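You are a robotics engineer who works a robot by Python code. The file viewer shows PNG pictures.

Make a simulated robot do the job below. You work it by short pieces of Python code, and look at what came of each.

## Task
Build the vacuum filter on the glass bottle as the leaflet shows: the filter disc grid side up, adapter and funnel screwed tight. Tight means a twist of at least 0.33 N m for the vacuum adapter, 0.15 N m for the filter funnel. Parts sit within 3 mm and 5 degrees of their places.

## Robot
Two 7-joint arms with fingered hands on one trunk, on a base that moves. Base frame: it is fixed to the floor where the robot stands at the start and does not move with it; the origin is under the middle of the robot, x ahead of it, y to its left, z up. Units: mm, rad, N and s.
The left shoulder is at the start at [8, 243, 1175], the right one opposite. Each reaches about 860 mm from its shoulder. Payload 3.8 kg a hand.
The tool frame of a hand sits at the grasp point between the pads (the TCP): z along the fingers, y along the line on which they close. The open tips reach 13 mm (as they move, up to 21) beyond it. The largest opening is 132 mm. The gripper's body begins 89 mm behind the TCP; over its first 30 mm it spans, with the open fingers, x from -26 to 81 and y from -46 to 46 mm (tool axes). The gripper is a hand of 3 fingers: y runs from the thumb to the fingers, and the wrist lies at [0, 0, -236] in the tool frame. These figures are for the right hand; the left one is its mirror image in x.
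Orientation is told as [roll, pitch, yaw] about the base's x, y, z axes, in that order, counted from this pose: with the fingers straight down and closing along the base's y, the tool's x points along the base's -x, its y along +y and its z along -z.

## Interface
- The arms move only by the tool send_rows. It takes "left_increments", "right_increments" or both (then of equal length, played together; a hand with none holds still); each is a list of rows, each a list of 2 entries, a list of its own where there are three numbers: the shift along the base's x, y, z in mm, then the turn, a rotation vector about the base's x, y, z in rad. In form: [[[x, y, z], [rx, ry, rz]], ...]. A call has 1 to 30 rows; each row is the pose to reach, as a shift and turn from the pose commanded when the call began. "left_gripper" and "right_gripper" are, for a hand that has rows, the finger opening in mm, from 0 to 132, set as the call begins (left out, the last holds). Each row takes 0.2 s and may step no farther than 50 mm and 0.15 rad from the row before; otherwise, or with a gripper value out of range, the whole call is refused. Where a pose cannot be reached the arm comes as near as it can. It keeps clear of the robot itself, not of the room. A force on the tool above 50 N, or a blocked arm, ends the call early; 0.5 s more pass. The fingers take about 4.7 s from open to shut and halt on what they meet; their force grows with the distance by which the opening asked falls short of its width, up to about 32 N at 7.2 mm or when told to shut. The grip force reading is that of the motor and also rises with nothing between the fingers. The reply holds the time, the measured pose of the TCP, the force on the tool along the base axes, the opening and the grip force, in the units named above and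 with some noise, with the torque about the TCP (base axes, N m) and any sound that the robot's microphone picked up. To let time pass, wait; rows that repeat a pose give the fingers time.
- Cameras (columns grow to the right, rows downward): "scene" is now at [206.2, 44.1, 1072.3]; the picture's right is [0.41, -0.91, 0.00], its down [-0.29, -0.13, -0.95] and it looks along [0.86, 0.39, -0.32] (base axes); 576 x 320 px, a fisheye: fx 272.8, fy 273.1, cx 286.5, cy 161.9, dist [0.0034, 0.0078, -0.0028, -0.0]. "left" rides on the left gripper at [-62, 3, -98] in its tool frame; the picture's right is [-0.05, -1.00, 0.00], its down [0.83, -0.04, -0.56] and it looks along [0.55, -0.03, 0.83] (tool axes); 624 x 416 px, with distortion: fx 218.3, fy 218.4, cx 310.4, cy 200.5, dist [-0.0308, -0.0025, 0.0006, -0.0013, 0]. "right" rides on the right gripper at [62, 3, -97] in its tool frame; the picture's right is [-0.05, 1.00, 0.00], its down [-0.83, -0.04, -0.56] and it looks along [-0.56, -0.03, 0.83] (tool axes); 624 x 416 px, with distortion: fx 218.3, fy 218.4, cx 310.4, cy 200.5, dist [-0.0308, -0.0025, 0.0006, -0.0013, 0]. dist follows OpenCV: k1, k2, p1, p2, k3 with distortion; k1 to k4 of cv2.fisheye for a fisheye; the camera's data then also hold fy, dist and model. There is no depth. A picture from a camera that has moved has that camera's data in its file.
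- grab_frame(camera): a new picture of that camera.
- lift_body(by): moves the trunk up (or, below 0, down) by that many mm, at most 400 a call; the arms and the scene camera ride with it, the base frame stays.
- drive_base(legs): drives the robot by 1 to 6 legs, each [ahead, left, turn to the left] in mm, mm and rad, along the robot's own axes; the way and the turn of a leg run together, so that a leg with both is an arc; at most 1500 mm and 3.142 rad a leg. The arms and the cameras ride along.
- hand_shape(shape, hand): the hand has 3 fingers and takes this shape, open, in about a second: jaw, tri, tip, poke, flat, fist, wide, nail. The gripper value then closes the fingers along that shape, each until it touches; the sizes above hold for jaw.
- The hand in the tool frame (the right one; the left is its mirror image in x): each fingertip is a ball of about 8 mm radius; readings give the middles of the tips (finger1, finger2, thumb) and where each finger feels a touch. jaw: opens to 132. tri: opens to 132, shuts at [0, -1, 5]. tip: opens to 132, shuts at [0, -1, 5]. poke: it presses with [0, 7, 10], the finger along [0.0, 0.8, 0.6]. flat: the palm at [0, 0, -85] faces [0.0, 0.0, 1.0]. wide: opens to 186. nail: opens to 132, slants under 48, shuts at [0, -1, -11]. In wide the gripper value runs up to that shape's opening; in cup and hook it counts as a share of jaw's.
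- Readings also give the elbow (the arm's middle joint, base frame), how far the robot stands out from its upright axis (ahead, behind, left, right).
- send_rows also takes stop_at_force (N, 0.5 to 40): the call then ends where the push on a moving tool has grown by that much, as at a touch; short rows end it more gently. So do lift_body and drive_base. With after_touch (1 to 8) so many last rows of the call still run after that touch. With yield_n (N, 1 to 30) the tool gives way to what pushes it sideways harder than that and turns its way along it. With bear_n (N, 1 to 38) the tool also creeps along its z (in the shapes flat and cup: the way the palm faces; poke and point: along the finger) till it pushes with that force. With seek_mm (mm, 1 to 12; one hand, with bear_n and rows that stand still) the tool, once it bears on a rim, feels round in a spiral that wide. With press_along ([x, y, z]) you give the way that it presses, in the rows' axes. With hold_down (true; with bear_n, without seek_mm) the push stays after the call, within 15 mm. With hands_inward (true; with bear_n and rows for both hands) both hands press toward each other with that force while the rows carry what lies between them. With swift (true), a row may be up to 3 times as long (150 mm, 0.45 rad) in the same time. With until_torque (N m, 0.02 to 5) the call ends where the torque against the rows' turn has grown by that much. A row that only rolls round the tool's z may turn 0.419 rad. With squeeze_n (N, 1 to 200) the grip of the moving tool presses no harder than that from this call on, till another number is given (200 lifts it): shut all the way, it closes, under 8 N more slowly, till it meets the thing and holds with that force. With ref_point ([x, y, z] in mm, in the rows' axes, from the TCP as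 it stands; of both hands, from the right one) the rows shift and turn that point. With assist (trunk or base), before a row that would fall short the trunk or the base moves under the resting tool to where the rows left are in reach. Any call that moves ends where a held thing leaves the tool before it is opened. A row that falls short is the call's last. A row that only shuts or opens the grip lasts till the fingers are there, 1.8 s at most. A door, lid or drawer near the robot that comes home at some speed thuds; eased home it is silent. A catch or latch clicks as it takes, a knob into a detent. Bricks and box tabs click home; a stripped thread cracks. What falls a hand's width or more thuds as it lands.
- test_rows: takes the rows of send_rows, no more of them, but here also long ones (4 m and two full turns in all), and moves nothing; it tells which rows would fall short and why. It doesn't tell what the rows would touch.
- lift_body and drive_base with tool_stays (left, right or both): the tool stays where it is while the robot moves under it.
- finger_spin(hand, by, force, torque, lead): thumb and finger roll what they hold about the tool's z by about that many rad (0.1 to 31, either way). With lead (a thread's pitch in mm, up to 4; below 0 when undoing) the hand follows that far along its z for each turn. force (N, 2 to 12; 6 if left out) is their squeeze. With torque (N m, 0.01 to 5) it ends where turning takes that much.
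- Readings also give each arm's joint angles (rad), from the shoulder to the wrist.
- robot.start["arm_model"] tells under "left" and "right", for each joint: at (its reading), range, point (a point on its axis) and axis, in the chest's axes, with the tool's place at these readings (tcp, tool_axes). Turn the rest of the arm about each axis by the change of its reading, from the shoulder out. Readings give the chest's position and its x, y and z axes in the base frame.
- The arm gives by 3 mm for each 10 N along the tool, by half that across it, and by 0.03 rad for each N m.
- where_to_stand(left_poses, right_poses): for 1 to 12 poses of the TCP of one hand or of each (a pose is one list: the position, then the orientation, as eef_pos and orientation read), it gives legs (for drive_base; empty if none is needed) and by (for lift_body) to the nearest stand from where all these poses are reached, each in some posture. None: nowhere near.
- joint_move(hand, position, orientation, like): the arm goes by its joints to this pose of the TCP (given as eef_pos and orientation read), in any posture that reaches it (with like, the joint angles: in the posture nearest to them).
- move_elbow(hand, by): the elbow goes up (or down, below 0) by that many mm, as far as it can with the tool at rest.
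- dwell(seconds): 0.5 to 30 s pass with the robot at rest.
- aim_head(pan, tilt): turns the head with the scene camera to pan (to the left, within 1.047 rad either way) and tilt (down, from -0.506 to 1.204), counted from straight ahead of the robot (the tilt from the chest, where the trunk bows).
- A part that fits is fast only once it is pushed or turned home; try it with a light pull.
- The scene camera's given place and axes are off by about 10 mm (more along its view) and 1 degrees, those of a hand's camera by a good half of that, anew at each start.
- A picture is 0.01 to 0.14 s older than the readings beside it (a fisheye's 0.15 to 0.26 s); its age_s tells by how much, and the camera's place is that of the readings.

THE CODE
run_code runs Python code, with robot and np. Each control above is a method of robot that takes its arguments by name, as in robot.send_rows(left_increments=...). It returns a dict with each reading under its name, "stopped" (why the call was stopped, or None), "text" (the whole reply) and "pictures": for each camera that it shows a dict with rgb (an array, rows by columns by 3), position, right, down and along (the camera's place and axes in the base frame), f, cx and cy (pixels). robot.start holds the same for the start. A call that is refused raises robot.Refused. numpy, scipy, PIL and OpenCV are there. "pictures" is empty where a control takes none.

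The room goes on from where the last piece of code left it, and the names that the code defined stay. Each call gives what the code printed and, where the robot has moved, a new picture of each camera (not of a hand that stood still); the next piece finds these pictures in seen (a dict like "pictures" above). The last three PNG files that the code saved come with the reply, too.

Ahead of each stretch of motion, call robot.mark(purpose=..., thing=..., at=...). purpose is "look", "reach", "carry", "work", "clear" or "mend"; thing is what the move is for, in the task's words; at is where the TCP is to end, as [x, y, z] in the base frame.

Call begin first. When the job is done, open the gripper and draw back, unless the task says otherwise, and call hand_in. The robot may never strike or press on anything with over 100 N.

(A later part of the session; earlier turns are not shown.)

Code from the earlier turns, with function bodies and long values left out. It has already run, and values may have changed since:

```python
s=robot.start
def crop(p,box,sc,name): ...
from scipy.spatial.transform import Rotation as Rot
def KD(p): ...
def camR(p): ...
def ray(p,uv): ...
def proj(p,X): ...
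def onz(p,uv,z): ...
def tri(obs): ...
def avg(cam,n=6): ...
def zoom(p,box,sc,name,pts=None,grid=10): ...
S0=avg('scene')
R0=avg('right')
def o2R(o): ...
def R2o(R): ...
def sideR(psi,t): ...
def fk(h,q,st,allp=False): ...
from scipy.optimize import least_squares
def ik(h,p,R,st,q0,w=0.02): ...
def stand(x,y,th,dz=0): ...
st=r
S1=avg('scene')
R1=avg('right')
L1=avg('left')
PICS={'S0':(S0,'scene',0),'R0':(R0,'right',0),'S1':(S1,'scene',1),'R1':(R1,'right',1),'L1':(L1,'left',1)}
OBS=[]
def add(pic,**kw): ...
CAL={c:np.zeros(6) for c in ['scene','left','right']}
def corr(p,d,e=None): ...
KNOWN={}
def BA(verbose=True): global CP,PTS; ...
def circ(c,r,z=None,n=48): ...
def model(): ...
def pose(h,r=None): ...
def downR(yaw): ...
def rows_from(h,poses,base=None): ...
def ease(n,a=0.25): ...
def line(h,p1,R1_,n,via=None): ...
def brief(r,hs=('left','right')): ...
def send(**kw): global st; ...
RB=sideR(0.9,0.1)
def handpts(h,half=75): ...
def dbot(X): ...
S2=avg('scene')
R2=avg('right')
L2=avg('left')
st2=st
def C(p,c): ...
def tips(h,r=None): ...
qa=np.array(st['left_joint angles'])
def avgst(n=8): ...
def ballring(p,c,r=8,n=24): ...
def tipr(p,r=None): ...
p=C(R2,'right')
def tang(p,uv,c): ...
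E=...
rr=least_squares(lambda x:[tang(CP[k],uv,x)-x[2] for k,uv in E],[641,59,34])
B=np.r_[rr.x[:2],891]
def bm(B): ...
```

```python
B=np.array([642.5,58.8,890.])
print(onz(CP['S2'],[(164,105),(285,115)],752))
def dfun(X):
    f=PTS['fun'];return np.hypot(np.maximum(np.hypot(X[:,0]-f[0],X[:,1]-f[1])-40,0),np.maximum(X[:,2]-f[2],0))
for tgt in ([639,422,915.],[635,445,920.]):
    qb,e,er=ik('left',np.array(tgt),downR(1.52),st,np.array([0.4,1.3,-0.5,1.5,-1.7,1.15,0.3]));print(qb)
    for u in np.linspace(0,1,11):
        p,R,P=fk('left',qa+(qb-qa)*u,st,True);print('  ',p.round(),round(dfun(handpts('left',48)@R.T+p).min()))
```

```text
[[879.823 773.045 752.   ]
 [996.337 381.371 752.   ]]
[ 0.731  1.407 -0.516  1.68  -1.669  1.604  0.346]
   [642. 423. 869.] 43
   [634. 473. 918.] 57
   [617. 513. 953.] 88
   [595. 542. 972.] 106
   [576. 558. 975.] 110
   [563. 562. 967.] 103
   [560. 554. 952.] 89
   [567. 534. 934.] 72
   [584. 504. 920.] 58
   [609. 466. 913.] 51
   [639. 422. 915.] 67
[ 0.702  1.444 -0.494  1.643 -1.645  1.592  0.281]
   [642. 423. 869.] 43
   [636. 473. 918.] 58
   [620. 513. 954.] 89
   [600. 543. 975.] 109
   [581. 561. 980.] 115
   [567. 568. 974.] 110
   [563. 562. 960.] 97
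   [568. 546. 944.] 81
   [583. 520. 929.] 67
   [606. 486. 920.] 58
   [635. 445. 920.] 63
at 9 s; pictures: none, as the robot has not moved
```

```python
robot.mark(purpose='reach',thing='vacuum adapter',at=[639,422,915])
st=robot.joint_move(hand='left',position=[639,422,915],orientation=[0,0,1.52],like=[0.731,1.407,-0.516,1.68,-1.669,1.604,0.346])
brief(st,('left',));print(st['left_elbow'])
S3=avg('scene');L3=avg('left');st3=st
PTS['bot']=B
p=C(L3,'left');zoom(p,(100,0,460,260),3.6,'a.png',np.vstack([model(),tipr(p)]))
```

```text
stopped: None t 12.6
   left_eef_pos: [638.9, 421.2, 915.0]
   left_orientation: [0.004, -0.001, 1.519]
   left_wrist_force: [0.6, 0.8, 0.4]
   left_torque: [0.01, 0.02, 0.02]
   left_finger_gap: 76.8
   left_grip_force: 0.1
   left_fingertips: [[-12.1, 47.3, 4.6], [11.4, 47.2, 4.9], [-0.4, -47.6, 3.6]]
   left_joint angles: [0.733, 1.396, -0.515, 1.674, -1.677, 1.613, 0.346]
[354.6, 510.0, 1144.3]
at 13 s; pictures: scene, left, a.png
```

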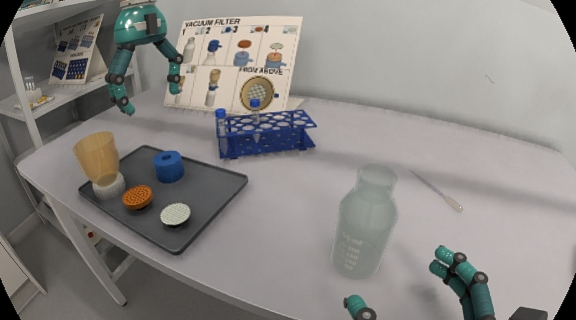

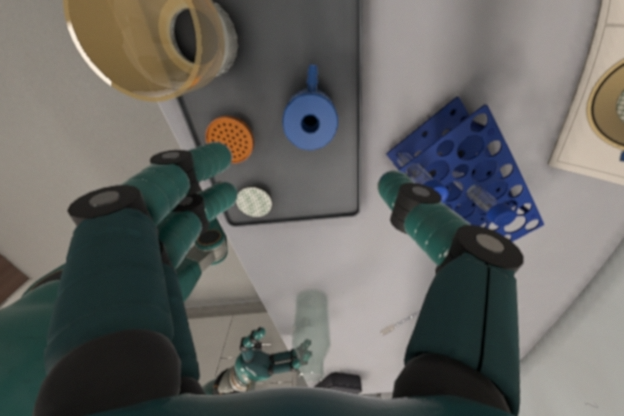

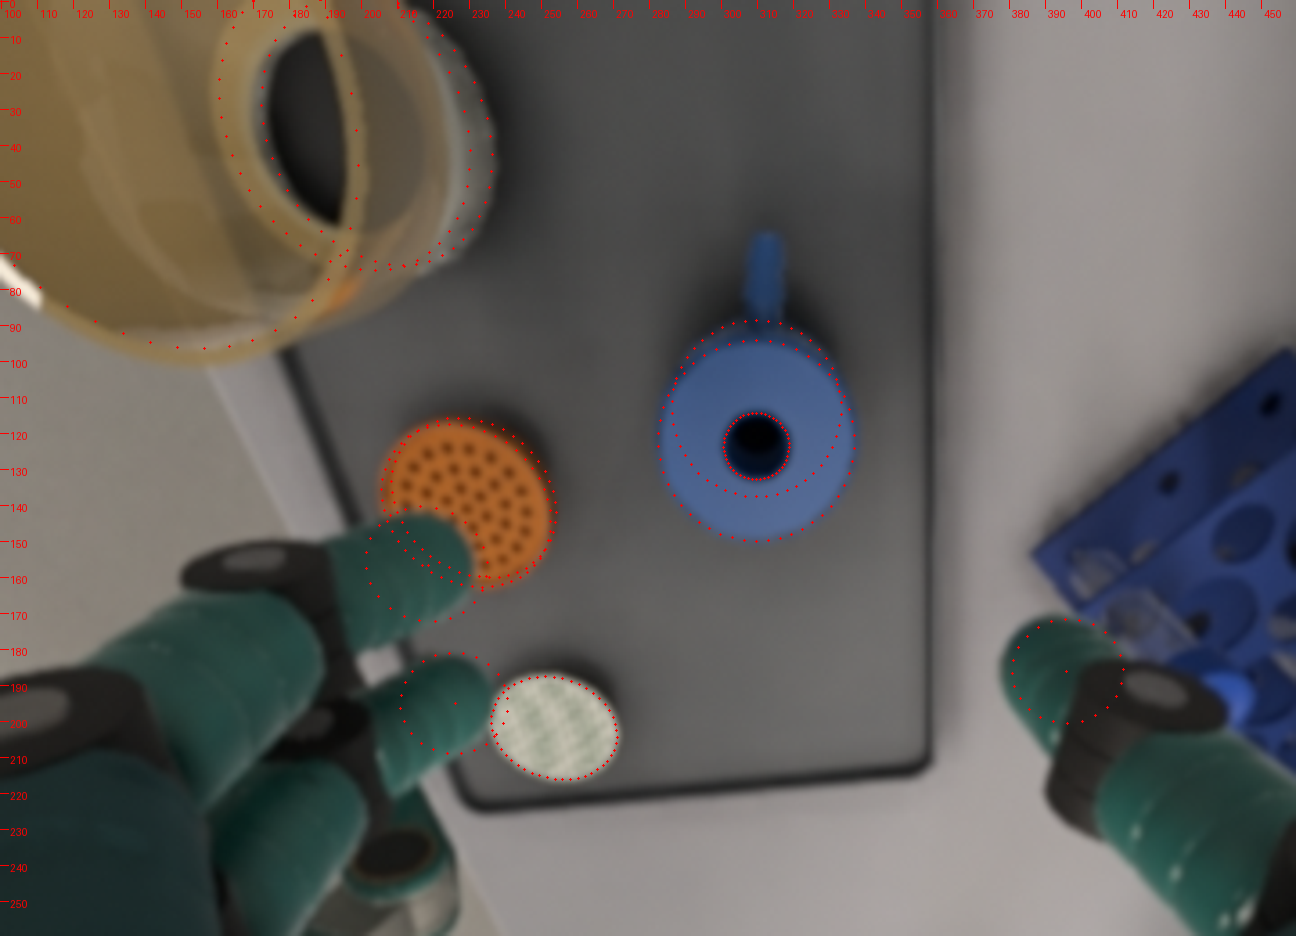

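```python
AD=PTS['ad'].copy()
gl=np.array([AD[0]+0.6,AD[1],788.]);BG=np.array([642.8,58.8,804])-3*RB[:,2]
robot.mark(purpose='reach',thing='vacuum adapter (left hand) and glass bottle (right hand)',at=gl.tolist())
r=send(left_increments=rows_from('left',line('left',gl,downR(1.52),9)),right_increments=rows_from('right',line('right',BG,RB,9)),left_gripper=68,right_gripper=88)
brief(r)
S4=avg('scene');L4=avg('left');R4=avg('right');st4=st
p=C(L4,'left');zoom(p,(160,60,460,280),4,'a.png',np.vstack([model(),tipr(p)]))
p=C(R4,'right');zoom(p,(160,0,480,320),3,'b.png',np.vstack([bm(B),tipr(p)]))
```

```text
stopped: None t 14.9
   left_eef_pos: [639.9, 423.3, 788.1]
   left_orientation: [-0.003, -0.003, 1.522]
   left_wrist_force: [0.2, 0.1, 0.1]
   left_torque: [-0.02, 0.02, 0.02]
   left_finger_gap: 68.2
   left_grip_force: 0.1
   left_fingertips: [[-11.9, 42.5, 5.5], [11.6, 42.7, 5.6], [-0.1, -43.2, 5.0]]
   left_joint angles: [0.621, 1.237, -0.628, 1.548, -1.852, 1.395, 0.298]
   right_eef_pos: [639.3, 57.1, 805.2]
   right_orientation: [-0.038, 1.469, -2.279]
   right_wrist_force: [-0.1, 0.9, 0.6]
   right_torque: [-0.04, 0.04, -0.02]
   right_finger_gap: 84.3
   right_grip_force: 0.0
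   right_fingertips: [[12.5, 52.2, 4.3], [-12.1, 51.9, 5.6], [0.1, -52.8, 3.6]]
   right_joint angles: [0.295, 0.302, -0.763, 1.66, 1.005, -0.094, 0.867]
   left joints allow a turn about the tool's z of: [3.316, -3.142]
   right joints allow a turn about the tool's z of: [2.094, -6.283]
at 15 s; pictures: scene, right, left, a.png, b.png
```

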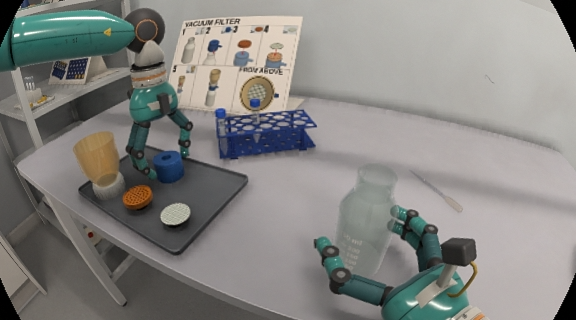

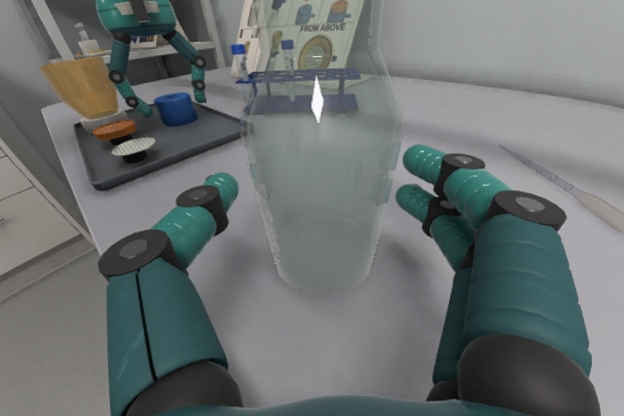

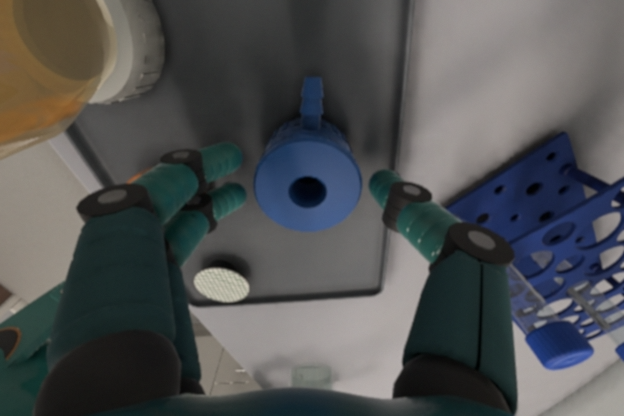

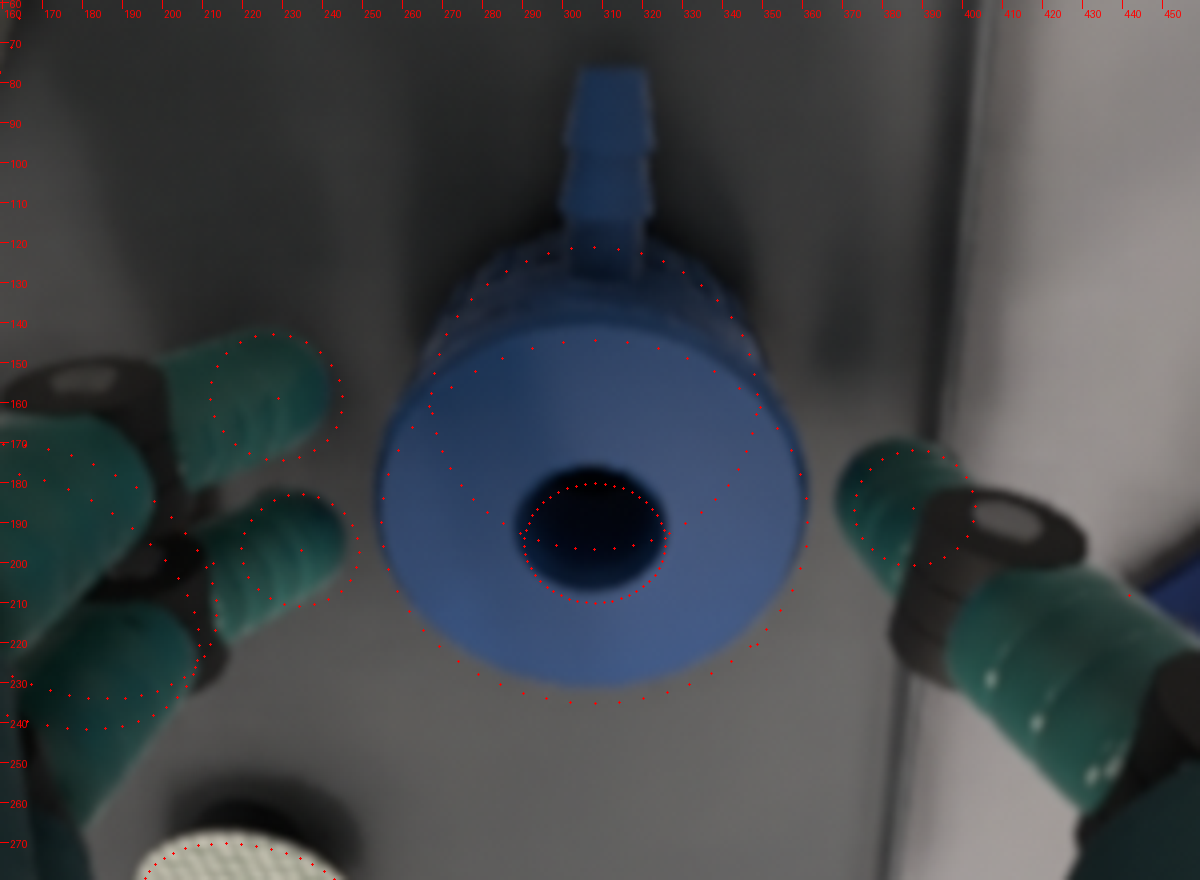

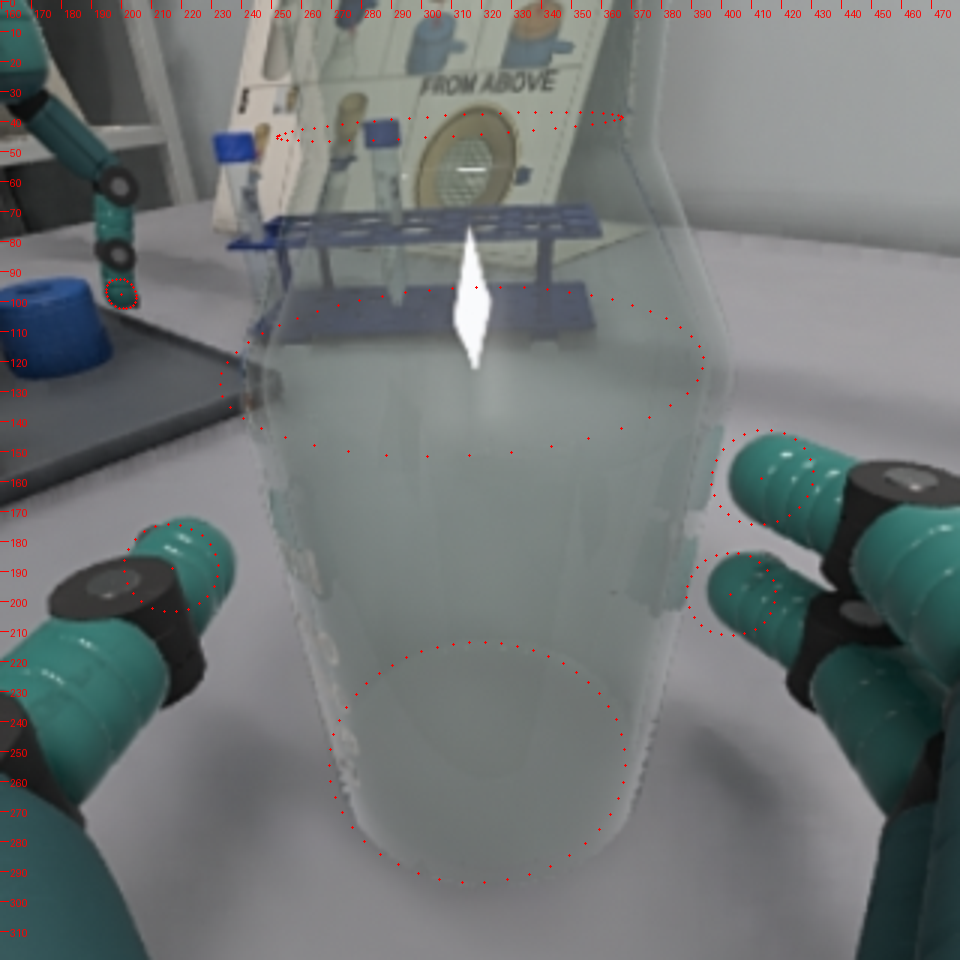

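```python
for h,p,r_ in [('right',R0,s),('right',R2,st2),('right',R4,st4),('left',L2,st2),('left',L3,st3),('left',L4,st4)]:
    t,R=pose(h,r_);print(h,R.T@(p['position']-t),R.T@p['along'],R.T@p['right'], R.T@(r_['pictures'][h]['position']-t) if h in r_['pictures'] else None)
for i in range(4):
    f=robot.grab_frame(camera='right');print(f['text'],f['taken'],f['pictures']['right']['position'],robot.grab_frame(camera='left')['pictures']['left']['position'],robot.grab_frame(camera='scene')['pictures']['scene']['position'])
print(R4['position'],L4['position'],S4['position'],S3['position'],S2['position'])
```

```text
right [ 60.909   3.442 -97.126] [-0.555 -0.027  0.831] [-0.051  0.999 -0.001] [ 60.909   3.442 -97.126]
right [ 61.903   2.367 -97.567] [-0.556 -0.028  0.831] [-0.051  0.999 -0.   ] None
right [ 62.115   4.951 -97.745] [-0.553 -0.029  0.833] [-0.053  0.999  0.   ] None
left [-63.251   2.483 -97.037] [ 0.552 -0.025  0.833] [-0.052 -0.999  0.004] None
left [-63.155   4.758 -96.819] [ 0.554 -0.03   0.832] [-0.053 -0.999 -0.   ] None
left [-63.806   5.016 -96.224] [ 0.553 -0.028  0.833] [-0.05  -0.999 -0.001] None
taken  [586.9 -17.4 876.9] [637.7 487.  884.5] [ 403.5   23.3 1045. ]
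taken  [586.9 -17.4 876.9] [637.7 487.  884.5] [ 403.5   23.3 1045. ]
taken  [586.9 -17.4 876.9] [637.7 487.  884.5] [ 403.5   23.3 1045. ]
taken  [586.9 -17.4 876.9] [637.7 487.  884.5] [ 403.5   23.3 1045. ]
[586.9 -17.4 876.9] [637.7 487.  884.5] [ 403.5   23.3 1045. ] [ 403.7   23.3 1045. ] [ 403.6   23.3 1044.4]
at 15 s; pictures: none, as the robot has not moved
```

```python
def orth(M): u,_,vt=np.linalg.svd(M);return u@vt
def mk(al,ri): al=np.array(al);ri=np.array(ri);return orth(np.stack([ri,np.cross(al,ri),al],1))
NOM={'left':(np.array([-62.4,3.4,-97.5]),mk([.553,-.028,.833],[-.052,-.9986,.001])),'right':(np.array([61.8,3.3,-97.4]),mk([-.555,-.028,.8315],[-.052,.9986,-.0005]))}
def fuse(h,r,pic):
    t,R=pose(h,r);R2_=camR(pic)@NOM[h][1].T;R=orth(R+R2_);return (t+pic['position']-R@NOM[h][0])/2,R
def handcam(h,pic,T,cal=None):
    q=dict(pic);t,R=T;q['position']=t+R@NOM[h][0];q['right'],q['down'],q['along']=(R@NOM[h][1]).T
    return corr(q,CAL[h] if cal is None else cal)
I3=(np.zeros(3),np.eye(3))
# states: name -> dict(pics, tool poses, tips)
ST={}
def reg(n,r,S=None,L=None,R=None,stand=1):
    d={'pics':{'S':S,'L':L,'R':R},'stand':stand}
    for h,pic in (('left',L),('right',R)):
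        if r is None:
            if pic is not None:
                Rr=camR(pic)@NOM[h][1].T;d[h]=(pic['position']-Rr@NOM[h][0],Rr)
        else:
            d[h]=fuse(h,r,pic) if pic is not None else pose(h,r);d[h+'tips']=np.array(r[h+'_fingertips'])
    ST[n]=d
reg('0',s,S0,None,R0,0);reg('1',None,S1,L1,R1);reg('2',st2,S2,L2,R2);reg('3',st3,S3,L3);reg('4',st4,S4,L4,R4)
add('L3',ad=(310.3,123.4),sup=(229.2,140.3,.6),disc=(254,201.7))
add('L4',ad=(307.2,192.4),l4t0=(225.5,156.8,1.2),l4t1=(232,194.7,1.2),l4t2=(384.5,184,1.2),disc=(221.8,285.3,.6))
add('R4',r4t0=(419.3,159.3,1),r4t1=(409.8,197,1),r4t2=(222.3,187,1))
import re
def BA(verbose=True):
    global PTS,CP
    names=sorted({o[1] for o in OBS});cams=['scene','left','right'];CN={'S':'scene','L':'left','R':'right'};HN={'l':'left','r':'right'}
    tipn={n:re.match(r'^([lr])(\d+)t(\d)$',n) for n in names}
    frames=sorted({(o[0][1:],CN[o[0][0]]) for o in OBS}|{(m[2],HN[m[1]]) for m in tipn.values() if m})
    def cam(k,c,e):
        n,cn=k[1:],CN[k[0]];pic=ST[n]['pics'][k[0]];ee=e[(n,cn)]
        if cn=='scene': return corr(pic,c[cn],ee)
        t,R=ST[n][cn];return handcam(cn,pic,(t+ee[:3],Rot.from_rotvec(ee[3:]).as_matrix()@R),c[cn])
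    z={k:np.zeros(6) for k in frames}
    X0=[np.zeros(3) if tipn[n] else tri([(cam(o[0],CAL,z),o[2]) for o in OBS if o[1]==n])[0] for n in names]
    sg={'scene':[6,6,10,.012,.012,.012],'left':[3.5,3.5,6,.007,.007,.007],'right':[3.5,3.5,6,.007,.007,.007]}
    pn=sorted({o[0] for o in OBS})
    def un(x):
        c={k:x[6*i:6*i+6] for i,k in enumerate(cams)};b=x[18:21];e0={k:x[21+6*i:27+6*i] for i,k in enumerate(frames)}
        e={k:v+(np.r_[b[0],b[1],0,0,0,b[2]] if ST[k[0]]['stand']==0 else 0) for k,v in e0.items()}
        P0=dict(zip(names,x[21+6*len(frames):].reshape(-1,3)));P=dict(P0)
        for n,m in tipn.items():
            if m:
                h=HN[m[1]];t,R=ST[m[2]][h];ee=e[(m[2],h)];P[n]=t+ee[:3]+Rot.from_rotvec(ee[3:]).as_matrix()@R@(ST[m[2]][h+'tips'][int(m[3])]+P0[n])
        return c,b,e0,P,{k:cam(k,c,e) for k in pn},P0
    def f(x):
        c,b,e,P,cp,P0=un(x)
        r=[(proj(cp[o[0]],P[o[1]])-o[2])/o[3] for o in OBS]
        r+=[c[k]/sg[k] for k in cams]+[b/[3,3,.004]]+[e[k]/([.3,.3,.3,.0007,.0007,.0007] if k[1]=='scene' else [.6,.6,.6,.0015,.0015,.0015]) for k in frames]+[P0[n]/0.6 for n in names if tipn[n]]
        return np.concatenate(r)
    r=least_squares(f,np.r_[np.concatenate([CAL[k] for k in cams]),np.zeros(3+6*len(frames)),np.ravel(X0)],x_scale='jac',loss='soft_l1',f_scale=2)
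    c,b,e,P,cp,P0=un(r.x);CAL.update(c);PTS=P;CP=cp
    sd=np.sqrt(np.diag(np.linalg.inv(r.jac.T@r.jac)))
    print('cost',r.cost,'base',b);[print(k,c[k],sd[6*i:6*i+6]) for i,k in enumerate(cams)]
    for i,n in enumerate(names): print(n,P0[n].round(1),sd[21+6*len(frames):].reshape(-1,3)[i].round(1),[(o[0],list((proj(cp[o[0]],P[n])-o[2]).round(1).tolist())) for o in OBS if o[1]==n] if verbose else '')
    if verbose: print({k:v[:3].round(1).tolist() for k,v in e.items()})
BA()
print(ST['4']['left'][0],ST['4']['right'][0])
pl=handcam('left',L4,I3);print('adapter in left tool',onz(pl,(307.2,192.4),-(PTS['ad'][2]-ST['4']['left'][0][2])))
E4=[('R4',(241,120)),('R4',(259,200)),('R4',(270,250)),('R4',(404,120)),('R4',(387,200)),('R4',(376,250))]
rr=least_squares(lambda x:[tang(CP[k],uv,x)-x[2] for k,uv in E+E4],[641,59,34]);print(rr.x,rr.fun)
t,R=ST['4']['right'];print('bottle in right tool',R.T@(np.r_[rr.x[:2],t[2]]-t))
```

```text
cost 28.218155793172446 base [ 0.147  0.444 -0.   ]
scene [-0.303 -0.213  6.519  0.011  0.015 -0.002] [1.343 1.42  0.899 0.003 0.003 0.002]
left [ 1.56   5.308  0.283 -0.006  0.005 -0.002] [0.609 0.536 0.764 0.003 0.003 0.003]
right [-5.359  4.263  0.624 -0.001  0.01  -0.003] [0.482 0.476 0.646 0.002 0.002 0.002]
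ad [639.3 422.5 793.2] [0.5 0.5 0.7] [('S0', [0.1, 0.1]), ('S1', [0.0, -0.2]), ('R1', [-0.2, 0.0]), ('L1', [-0.2, -0.1]), ('S2', [0.1, 0.1]), ('R2', [-0.2, 0.1]), ('L2', [0.2, -0.0]), ('L3', [-0.2, -0.2]), ('L4', [-0.0, 0.2])]
bot [641.7  58.6 889.2] [1.3 0.6 1.5] [('S0', [0.4, -0.1]), ('R0', [-0.3, -0.5]), ('S1', [-0.4, -0.3]), ('R1', [0.1, 0.1])]
disc [563.2 311.3 769.6] [0.5 0.6 0.6] [('S0', [0.0, -0.1]), ('S1', [-0.1, -0.2]), ('R1', [-0.2, 0.2]), ('L1', [0.1, -0.1]), ('S2', [-0.1, 0.0]), ('R2', [-0.1, 0.1]), ('L2', [-0.1, -0.3]), ('L3', [-0.1, 0.2]), ('L4', [-0.0, -0.1])]
fun [535.6 495.2 855.7] [0.9 1.1 1.1] [('S0', [-0.2, 0.3]), ('R0', [-0.9, 0.2]), ('S1', [0.2, 0.0]), ('L1', [-0.2, 0.9]), ('R2', [0.8, -0.4])]
l2t0 [ 0.2  0.2 -0.2] [0.5 0.5 0.6] [('L2', [0.3, -0.5])]
l2t1 [ 0.   0.1 -0.2] [0.5 0.5 0.5] [('S2', [0.3, 0.5]), ('R2', [-0.1, -0.5]), ('L2', [0.2, -0.5])]
l2t2 [-0.  -0.1  0.2] [0.5 0.5 0.5] [('S2', [-0.1, -0.0]), ('R2', [-0.3, -0.4]), ('L2', [-0.1, 0.1])]
l4t0 [ 0.1  0.  -0.1] [0.5 0.5 0.6] [('L4', [0.1, -0.2])]
l4t1 [ 0. -0.  0.] [0.5 0.5 0.6] [('L4', [-0.1, -0.0])]
l4t2 [-0.1 -0.   0.1] [0.5 0.5 0.6] [('L4', [-0.0, 0.4])]
pb [815.5 -83.7 757.8] [2.4 1.1 1.8] [('S0', [-0.1, -0.0]), ('R0', [-0.1, 0.1]), ('S1', [0.4, -0.3]), ('R1', [-0.2, -0.4]), ('R2', [-1.2, 0.9]), ('L2', [0.6, 0.5])]
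pt [899.7  31.4 754.7] [3.8 1.1 2.1] [('R0', [0.9, 0.0]), ('S1', [0.4, 0.3]), ('R1', [0.4, -0.1]), ('R2', [0.2, -0.1])]
r2t0 [-0.3  0.1 -0.2] [0.5 0.5 0.5] [('S2', [-0.2, 0.1]), ('R2', [0.0, -0.7])]
r2t1 [ 0.2 -0.3  0.1] [0.5 0.5 0.5] [('S2', [-0.3, -0.0]), ('R2', [0.7, 0.4])]
r2t2 [0.4 0.  0.3] [0.5 0.5 0.5] [('S2', [0.0, 0.1]), ('R2', [0.0, 0.5])]
r4t0 [-0.5  0.  -0.2] [0.5 0.5 0.6] [('R4', [-0.1, -0.7])]
r4t1 [-0.   0.5 -0.2] [0.5 0.5 0.6] [('R4', [-0.8, -0.2])]
r4t2 [0.1 0.3 0.2] [0.5 0.5 0.6] [('R4', [-0.5, 0.3])]
sup [548.7 398.3 774.6] [0.5 0.6 0.8] [('S0', [-0.4, -0.0]), ('S1', [0.0, -0.1]), ('R1', [0.2, -0.2]), ('L1', [0.1, -0.1]), ('R2', [0.5, 0.5]), ('L2', [0.2, 0.2]), ('L3', [0.4, 0.3])]
tfl [673.7 572.5 761.2] [1.2 1.9 2.1] [('S0', [-0.2, -0.4]), ('S1', [-0.7, -0.1]), ('R1', [-0.3, -0.2]), ('L1', [0.1, -0.3])]
tfr [708.9 285.8 759.4] [1.4 1.4 1.3] [('S0', [0.3, -0.0]), ('R0', [0.7, 0.4]), ('S1', [0.3, 0.2]), ('R2', [0.1, 0.1]), ('L2', [-0.5, -0.2])]
tnl [484.3 551.2 759.7] [1.3 3.5 2.1] [('S0', [-0.2, -0.2]), ('R0', [-0.1, 0.3]), ('S1', [-0.0, 0.3]), ('R2', [-0.0, 0.1])]
tnr [518.1 262.  756.5] [0.8 1.1 1.3] [('S0', [0.9, 0.1]), ('R0', [1.2, 1.0]), ('S1', [1.6, 0.6]), ('R1', [1.4, 0.2]), ('L1', [0.1, 0.8]), ('R2', [-0.1, 2.3]), ('L2', [-0.3, -0.4])]
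{('0', 'right'): [0.1, 0.1, 0.0], ('0', 'scene'): [-0.0, -0.0, 0.0], ('1', 'left'): [-0.1, 0.1, 0.2], ('1', 'right'): [-0.0, 0.3, -0.0], ('1', 'scene'): [0.1, -0.0, 0.1], ('2', 'left'): [0.4, 0.4, -0.3], ('2', 'right'): [0.0, -0.3, -0.1], ('2', 'scene'): [-0.1, 0.0, -0.2], ('3', 'left'): [-0.3, -0.1, 0.1], ('4', 'left'): [-0.0, -0.6, 0.3], ('4', 'right'): [-0.0, -0.0, -0.0]}
[639.141 424.052 787.456] [639.852  56.514 805.423]
adapter in left tool [ 0.717 -0.268 -5.696]
[643.913  58.231  33.992] [-1.488  0.168  0.277 -1.151 -0.11   0.49  -0.178 -0.362 -0.284 -0.039
 -0.727  0.52  -0.547  0.289  1.375  0.31   0.585  0.871]
bottle in right tool [0.397 2.117 3.847]
at 15 s; pictures: none, as the robot has not moved
```

```python
Z=[0,0,0]
dr=(RB[:,1]*1.8).tolist()
r=send(left_increments=[[[0,-0.7,0],Z]]*5,right_increments=[[dr,Z]]*5,left_gripper=0,right_gripper=0,squeeze_n=30)
brief(r)
S5=avg('scene');L5=avg('left');R5=avg('right');reg('5',st,S5,L5,R5)
pl=handcam('left',L5,I3)
zoom(pl,(200,60,420,260),5,'a.png',np.vstack([circ([0,0,-5.7],26.5),circ([0,0,-5.7],9)]))
B=np.array([643.5,58.3,890])
p=handcam('right',R5,ST['5']['right']);zoom(p,(160,0,480,320),3,'b.png',np.vstack([bm(B)]))
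```

```text
stopped: None t 16.3
   left_eef_pos: [640.9, 422.3, 786.9]
   left_orientation: [-0.003, -0.003, 1.522]
   left_wrist_force: [-1.0, -0.1, -0.7]
   left_mean force: [0.24, 0.19, -0.12]
   left_torque: [0.02, 0.01, -0.03]
   left_finger_gap: 46.3
   left_grip_force: 29.3
   left_fingertips: [[-11.9, 32.6, 4.8], [11.8, 30.8, 4.7], [0.3, -33.2, 3.6]]
   left_touch: [[-10.3, 27.4, 5.3], [9.7, 26.0, 5.3], [-1.2, -26.3, 3.9]]
   left_joint angles: [0.621, 1.236, -0.628, 1.552, -1.854, 1.395, 0.302]
   right_eef_pos: [642.4, 55.3, 804.6]
   right_orientation: [-0.038, 1.469, -2.279]
   right_wrist_force: [0.0, -0.3, 0.5]
   right_mean force: [-0.17, 0.05, -0.12]
   right_torque: [0.01, 0.0, 0.01]
   right_finger_gap: 63.8
   right_grip_force: 29.6
   right_fingertips: [[11.8, 38.9, 4.9], [-12.6, 39.5, 5.2], [0.2, -41.6, 4.6]]
   right_touch: [[11.7, 32.7, 5.0], [-11.9, 33.5, 5.4], [-0.7, -35.9, 4.3]]
   right_joint angles: [0.3, 0.305, -0.764, 1.656, 1.009, -0.091, 0.869]
   left joints allow a turn about the tool's z of: [3.316, -3.142]
   right joints allow a turn about the tool's z of: [2.269, -6.283]
at 16 s; pictures: scene, right, left, a.png, b.png
```

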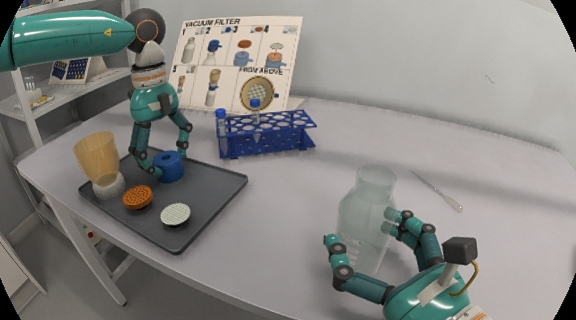

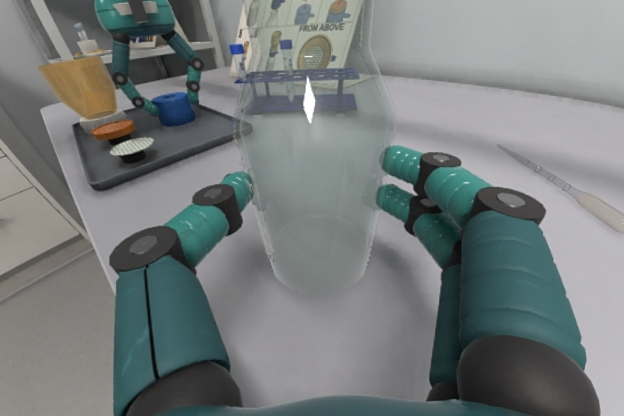

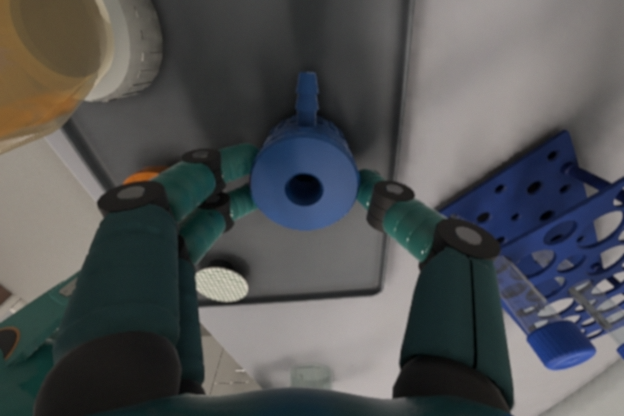

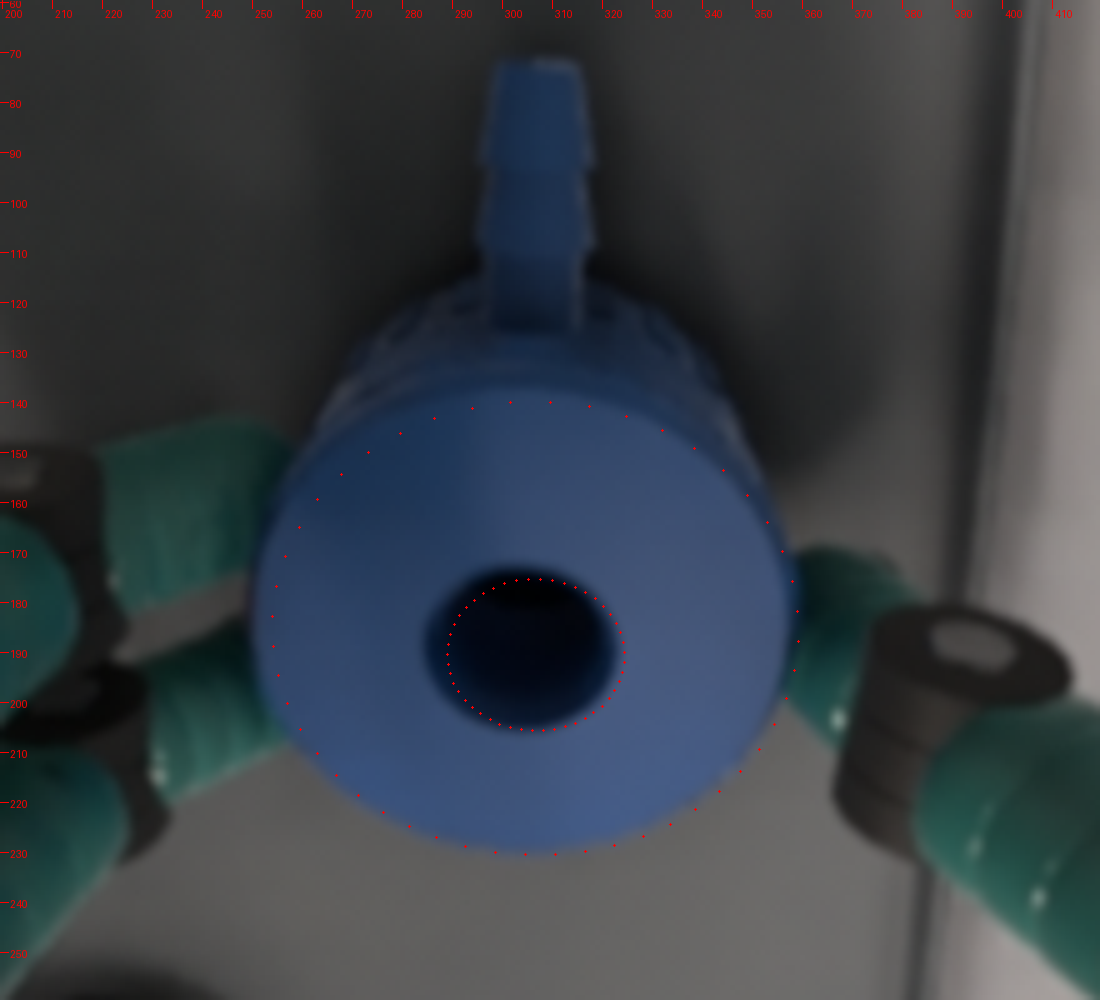

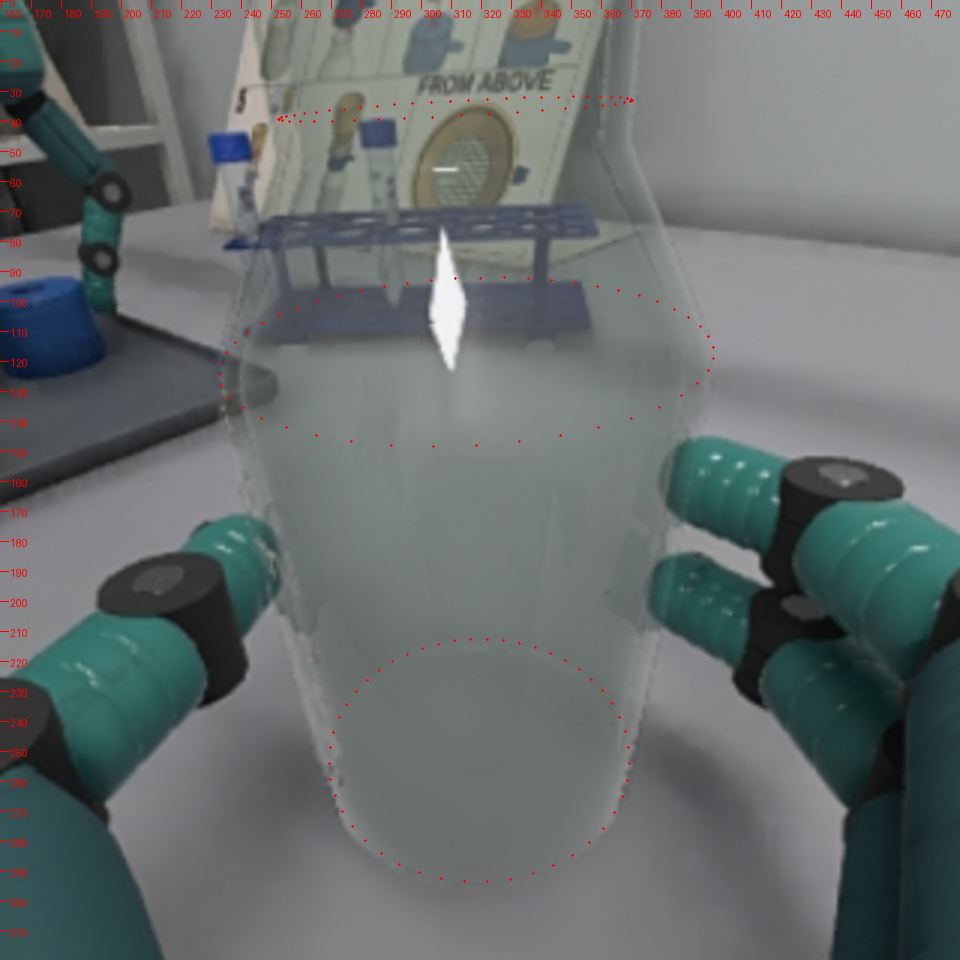

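```python
tgt=[643,58.3,940]
robot.mark(purpose='carry',thing='vacuum adapter',at=[643,58.3,920])
P=line('left',tgt,downR(2.95),20,via=[[640,422,900],[640,422,960],[640,200,990],[643,58,990]])
rows=rows_from('left',P);t=robot.test_rows(left_increments=rows)['text'];print(t)
if t.startswith('every'):
    r=send(left_increments=rows);brief(r)
    S6=avg('scene');L6=avg('left');R6=avg('right');reg('6',st,S6,L6,R6)
    t,R=ST['6']['left'];print(t)
    held=np.vstack([circ([0,0,-5.7],26.5),circ([0,0,-5.7],9),circ([0,0,34.5],27)])@R.T+t
    M=np.vstack([held,bm(B)])
    zoom(handcam('left',L6,ST['6']['left']),(200,40,420,260),5,'a.png',M)
    zoom(C(S6,'scene'),(310,90,450,290),6,'b.png',M)
```

```text
every row is in reach
left fingertips at the last pose, as now bent (base frame): [[624.0, 29.0, 936.0], [647.0, 25.0, 936.0], [648.0, 89.0, 937.0]]
stopped: None t 20.7
   left_eef_pos: [642.9, 57.9, 940.6]
   left_orientation: [-0.002, 0.005, 2.95]
   left_wrist_force: [0.9, -0.4, 0.2]
   left_torque: [-0.04, -0.02, 0.01]
   left_finger_gap: 46.7
   left_grip_force: 29.8
   left_fingertips: [[-11.9, 30.8, 4.7], [11.8, 30.8, 4.7], [0.6, -31.2, 2.3]]
   left_touch: [[-9.7, 27.1, 5.3], [9.8, 26.1, 5.5], [-1.1, -26.5, 3.4]]
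   left_joint angles: [1.403, 0.764, -1.061, 1.815, -1.698, 1.696, 2.683]
   right_eef_pos: [642.5, 55.3, 804.6]
   right_orientation: [-0.038, 1.469, -2.281]
   right_wrist_force: [0.5, -0.2, -0.6]
   right_torque: [-0.02, -0.04, 0.02]
   right_finger_gap: 61.2
   right_grip_force: 29.6
   right_fingertips: [[12.0, 37.9, 4.8], [-11.5, 37.6, 4.1], [0.3, -40.8, 4.1]]
   right_touch: [[11.4, 32.8, 4.6], [-12.4, 32.6, 4.9], [0.7, -35.2, 3.7]]
   right_joint angles: [0.3, 0.307, -0.766, 1.655, 1.012, -0.089, 0.869]
   left joints allow a turn about the tool's z of: [5.585, -0.349]
[642.543  58.425 940.709]
at 21 s; pictures: scene, left, a.png, b.png
```

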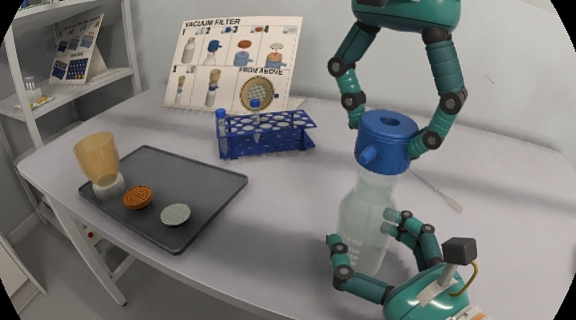

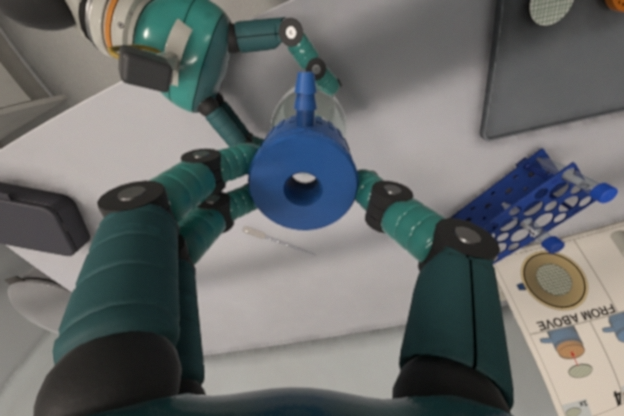

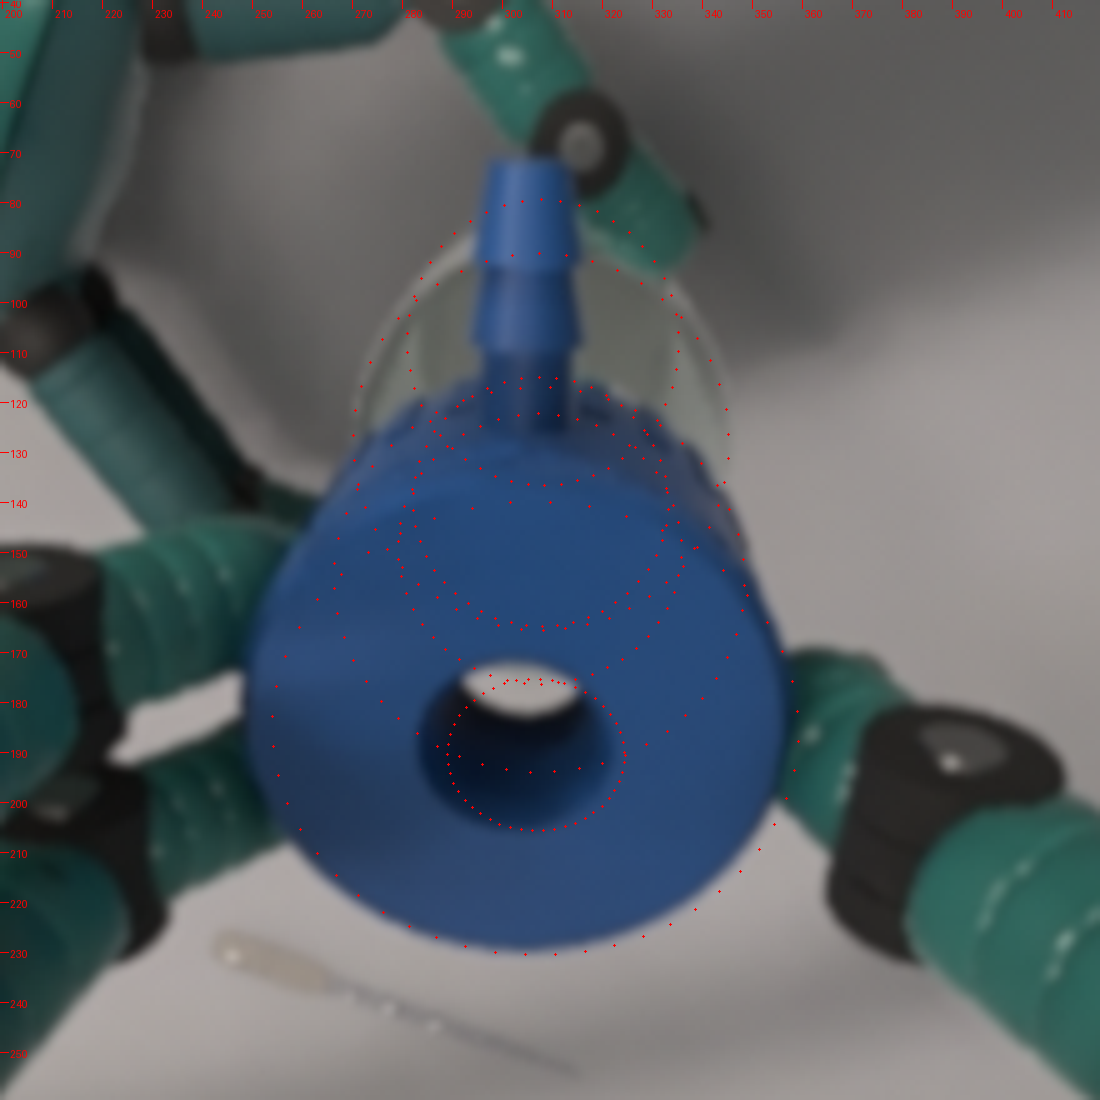

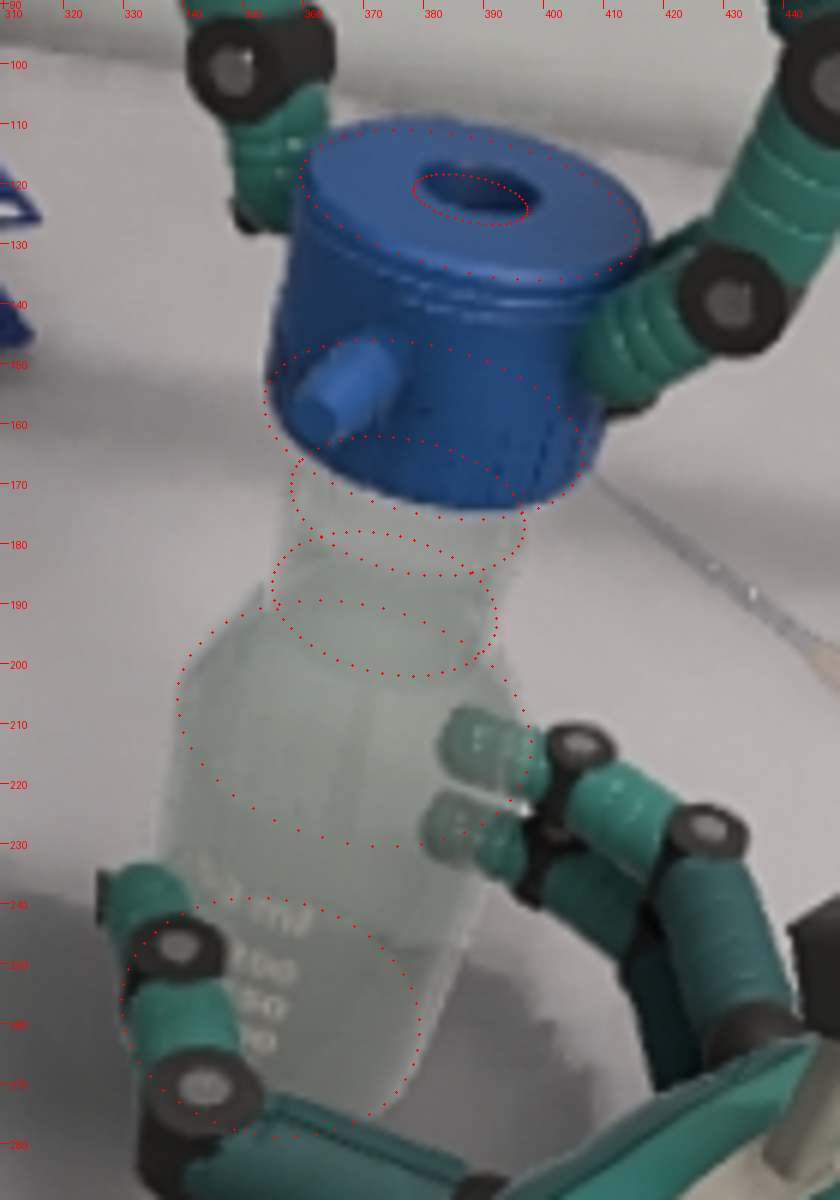

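```python
t,R=ST['6']['left']
X,e=tri([(handcam('left',L6,(t,R)),(302.5,189.5)),(C(S6,'scene'),(389.3,120.7))]);print(X,e,R.T@(X-t))
B=np.array([644.2,58.6,890])
d=B[:2]-X[:2];print(d)
assert np.linalg.norm(d)<5
rows=[[[d[0]*min(1,(i+1)/2),d[1]*min(1,(i+1)/2),-z],Z] for i,z in enumerate([5,10,14,16,18,20,22,24,26,28,30,32,34,36,38,40])]
r=send(left_increments=rows,stop_at_force=4);brief(r)
def snap(n):
    S,L,R=avg('scene'),avg('left'),avg('right');reg(n,st,S,L,R)
    print('fused',ST[n]['left'][0],ST[n]['right'][0])
    return C(S,'scene'),handcam('left',L,ST[n]['left']),handcam('right',R,ST[n]['right'])
ps,pl,pr=snap('7')
zoom(ps,(310,90,450,290),6,'a.png',bm(B));zoom(pr,(160,0,480,320),3,'b.png',bm(B))
```

```text
[639.033  56.963 949.997] [array([ 0.2, -0.1]), array([ 0.1, -0. ])] [-3.109  2.075 -9.314]
[5.167 1.637]
Traceback (most recent call last):
  File "code26", line 6, in <module>
    assert np.linalg.norm(d)<5
           ^^^^^^^^^^^^^^^^^^^
AssertionError
at 21 s; pictures: none, as the robot has not moved
```

```python
d=np.array([3.2,1.7])
rows=[[[d[0]*min(1,(i+1)/2),d[1]*min(1,(i+1)/2),-z],Z] for i,z in enumerate([5,10,14,16,18,20,22,24,26,28,30,32,34,36,38,40])]
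r=send(left_increments=rows,stop_at_force=4);brief(r)
def snap(n):
    S,L,R=avg('scene'),avg('left'),avg('right');reg(n,st,S,L,R)
    print('fused',ST[n]['left'][0],ST[n]['right'][0])
    return C(S,'scene'),handcam('left',L,ST[n]['left']),handcam('right',R,ST[n]['right'])
ps,pl,pr=snap('7')
zoom(ps,(310,90,450,290),6,'a.png',bm(B));zoom(pr,(160,0,480,320),3,'b.png',bm(B))
```

```text
stopped: stopped in row 14 (left hand): the force on the tool changed by as much as was asked; the commanded pose now lies on the row's line, as far along as the tool got t 23.9
   left_eef_pos: [644.7, 58.9, 910.4]
   left_orientation: [0.0, 0.005, 2.95]
   left_wrist_force: [0.1, -1.0, 0.3]
   left_torque: [-0.1, -0.02, 0.0]
   left_finger_gap: 46.6
   left_grip_force: 29.9
   left_fingertips: [[-11.9, 30.8, 4.7], [11.5, 29.2, 5.5], [0.1, -32.0, 3.3]]
   left_touch: [[-9.1, 26.2, 4.7], [9.4, 24.8, 5.0], [-1.6, -25.7, 3.5]]
   left_joint angles: [1.358, 0.754, -1.091, 1.798, -1.751, 1.651, 2.662]
   right_eef_pos: [642.4, 55.6, 804.6]
   right_orientation: [-0.038, 1.469, -2.281]
   right_wrist_force: [0.6, 1.0, 0.7]
   right_torque: [0.03, 0.01, 0.03]
   right_finger_gap: 61.2
   right_grip_force: 30.1
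   right_fingertips: [[12.0, 37.9, 4.8], [-11.5, 37.6, 4.1], [0.3, -40.8, 4.1]]
   right_touch: [[10.6, 33.4, 5.1], [-12.3, 32.6, 5.7], [-1.0, -35.2, 3.9]]
   right_joint angles: [0.302, 0.307, -0.766, 1.655, 1.012, -0.089, 0.871]
   left joints allow a turn about the tool's z of: [5.585, -0.349]
   stopped in row 14 (left hand): the force on the tool changed by as much as was asked; the commanded pose now lies on the row's line, as far along as the tool got
fused [644.084  58.999 910.332] [642.424  55.908 804.282]
at 24 s; pictures: scene, left, a.png, b.png
```

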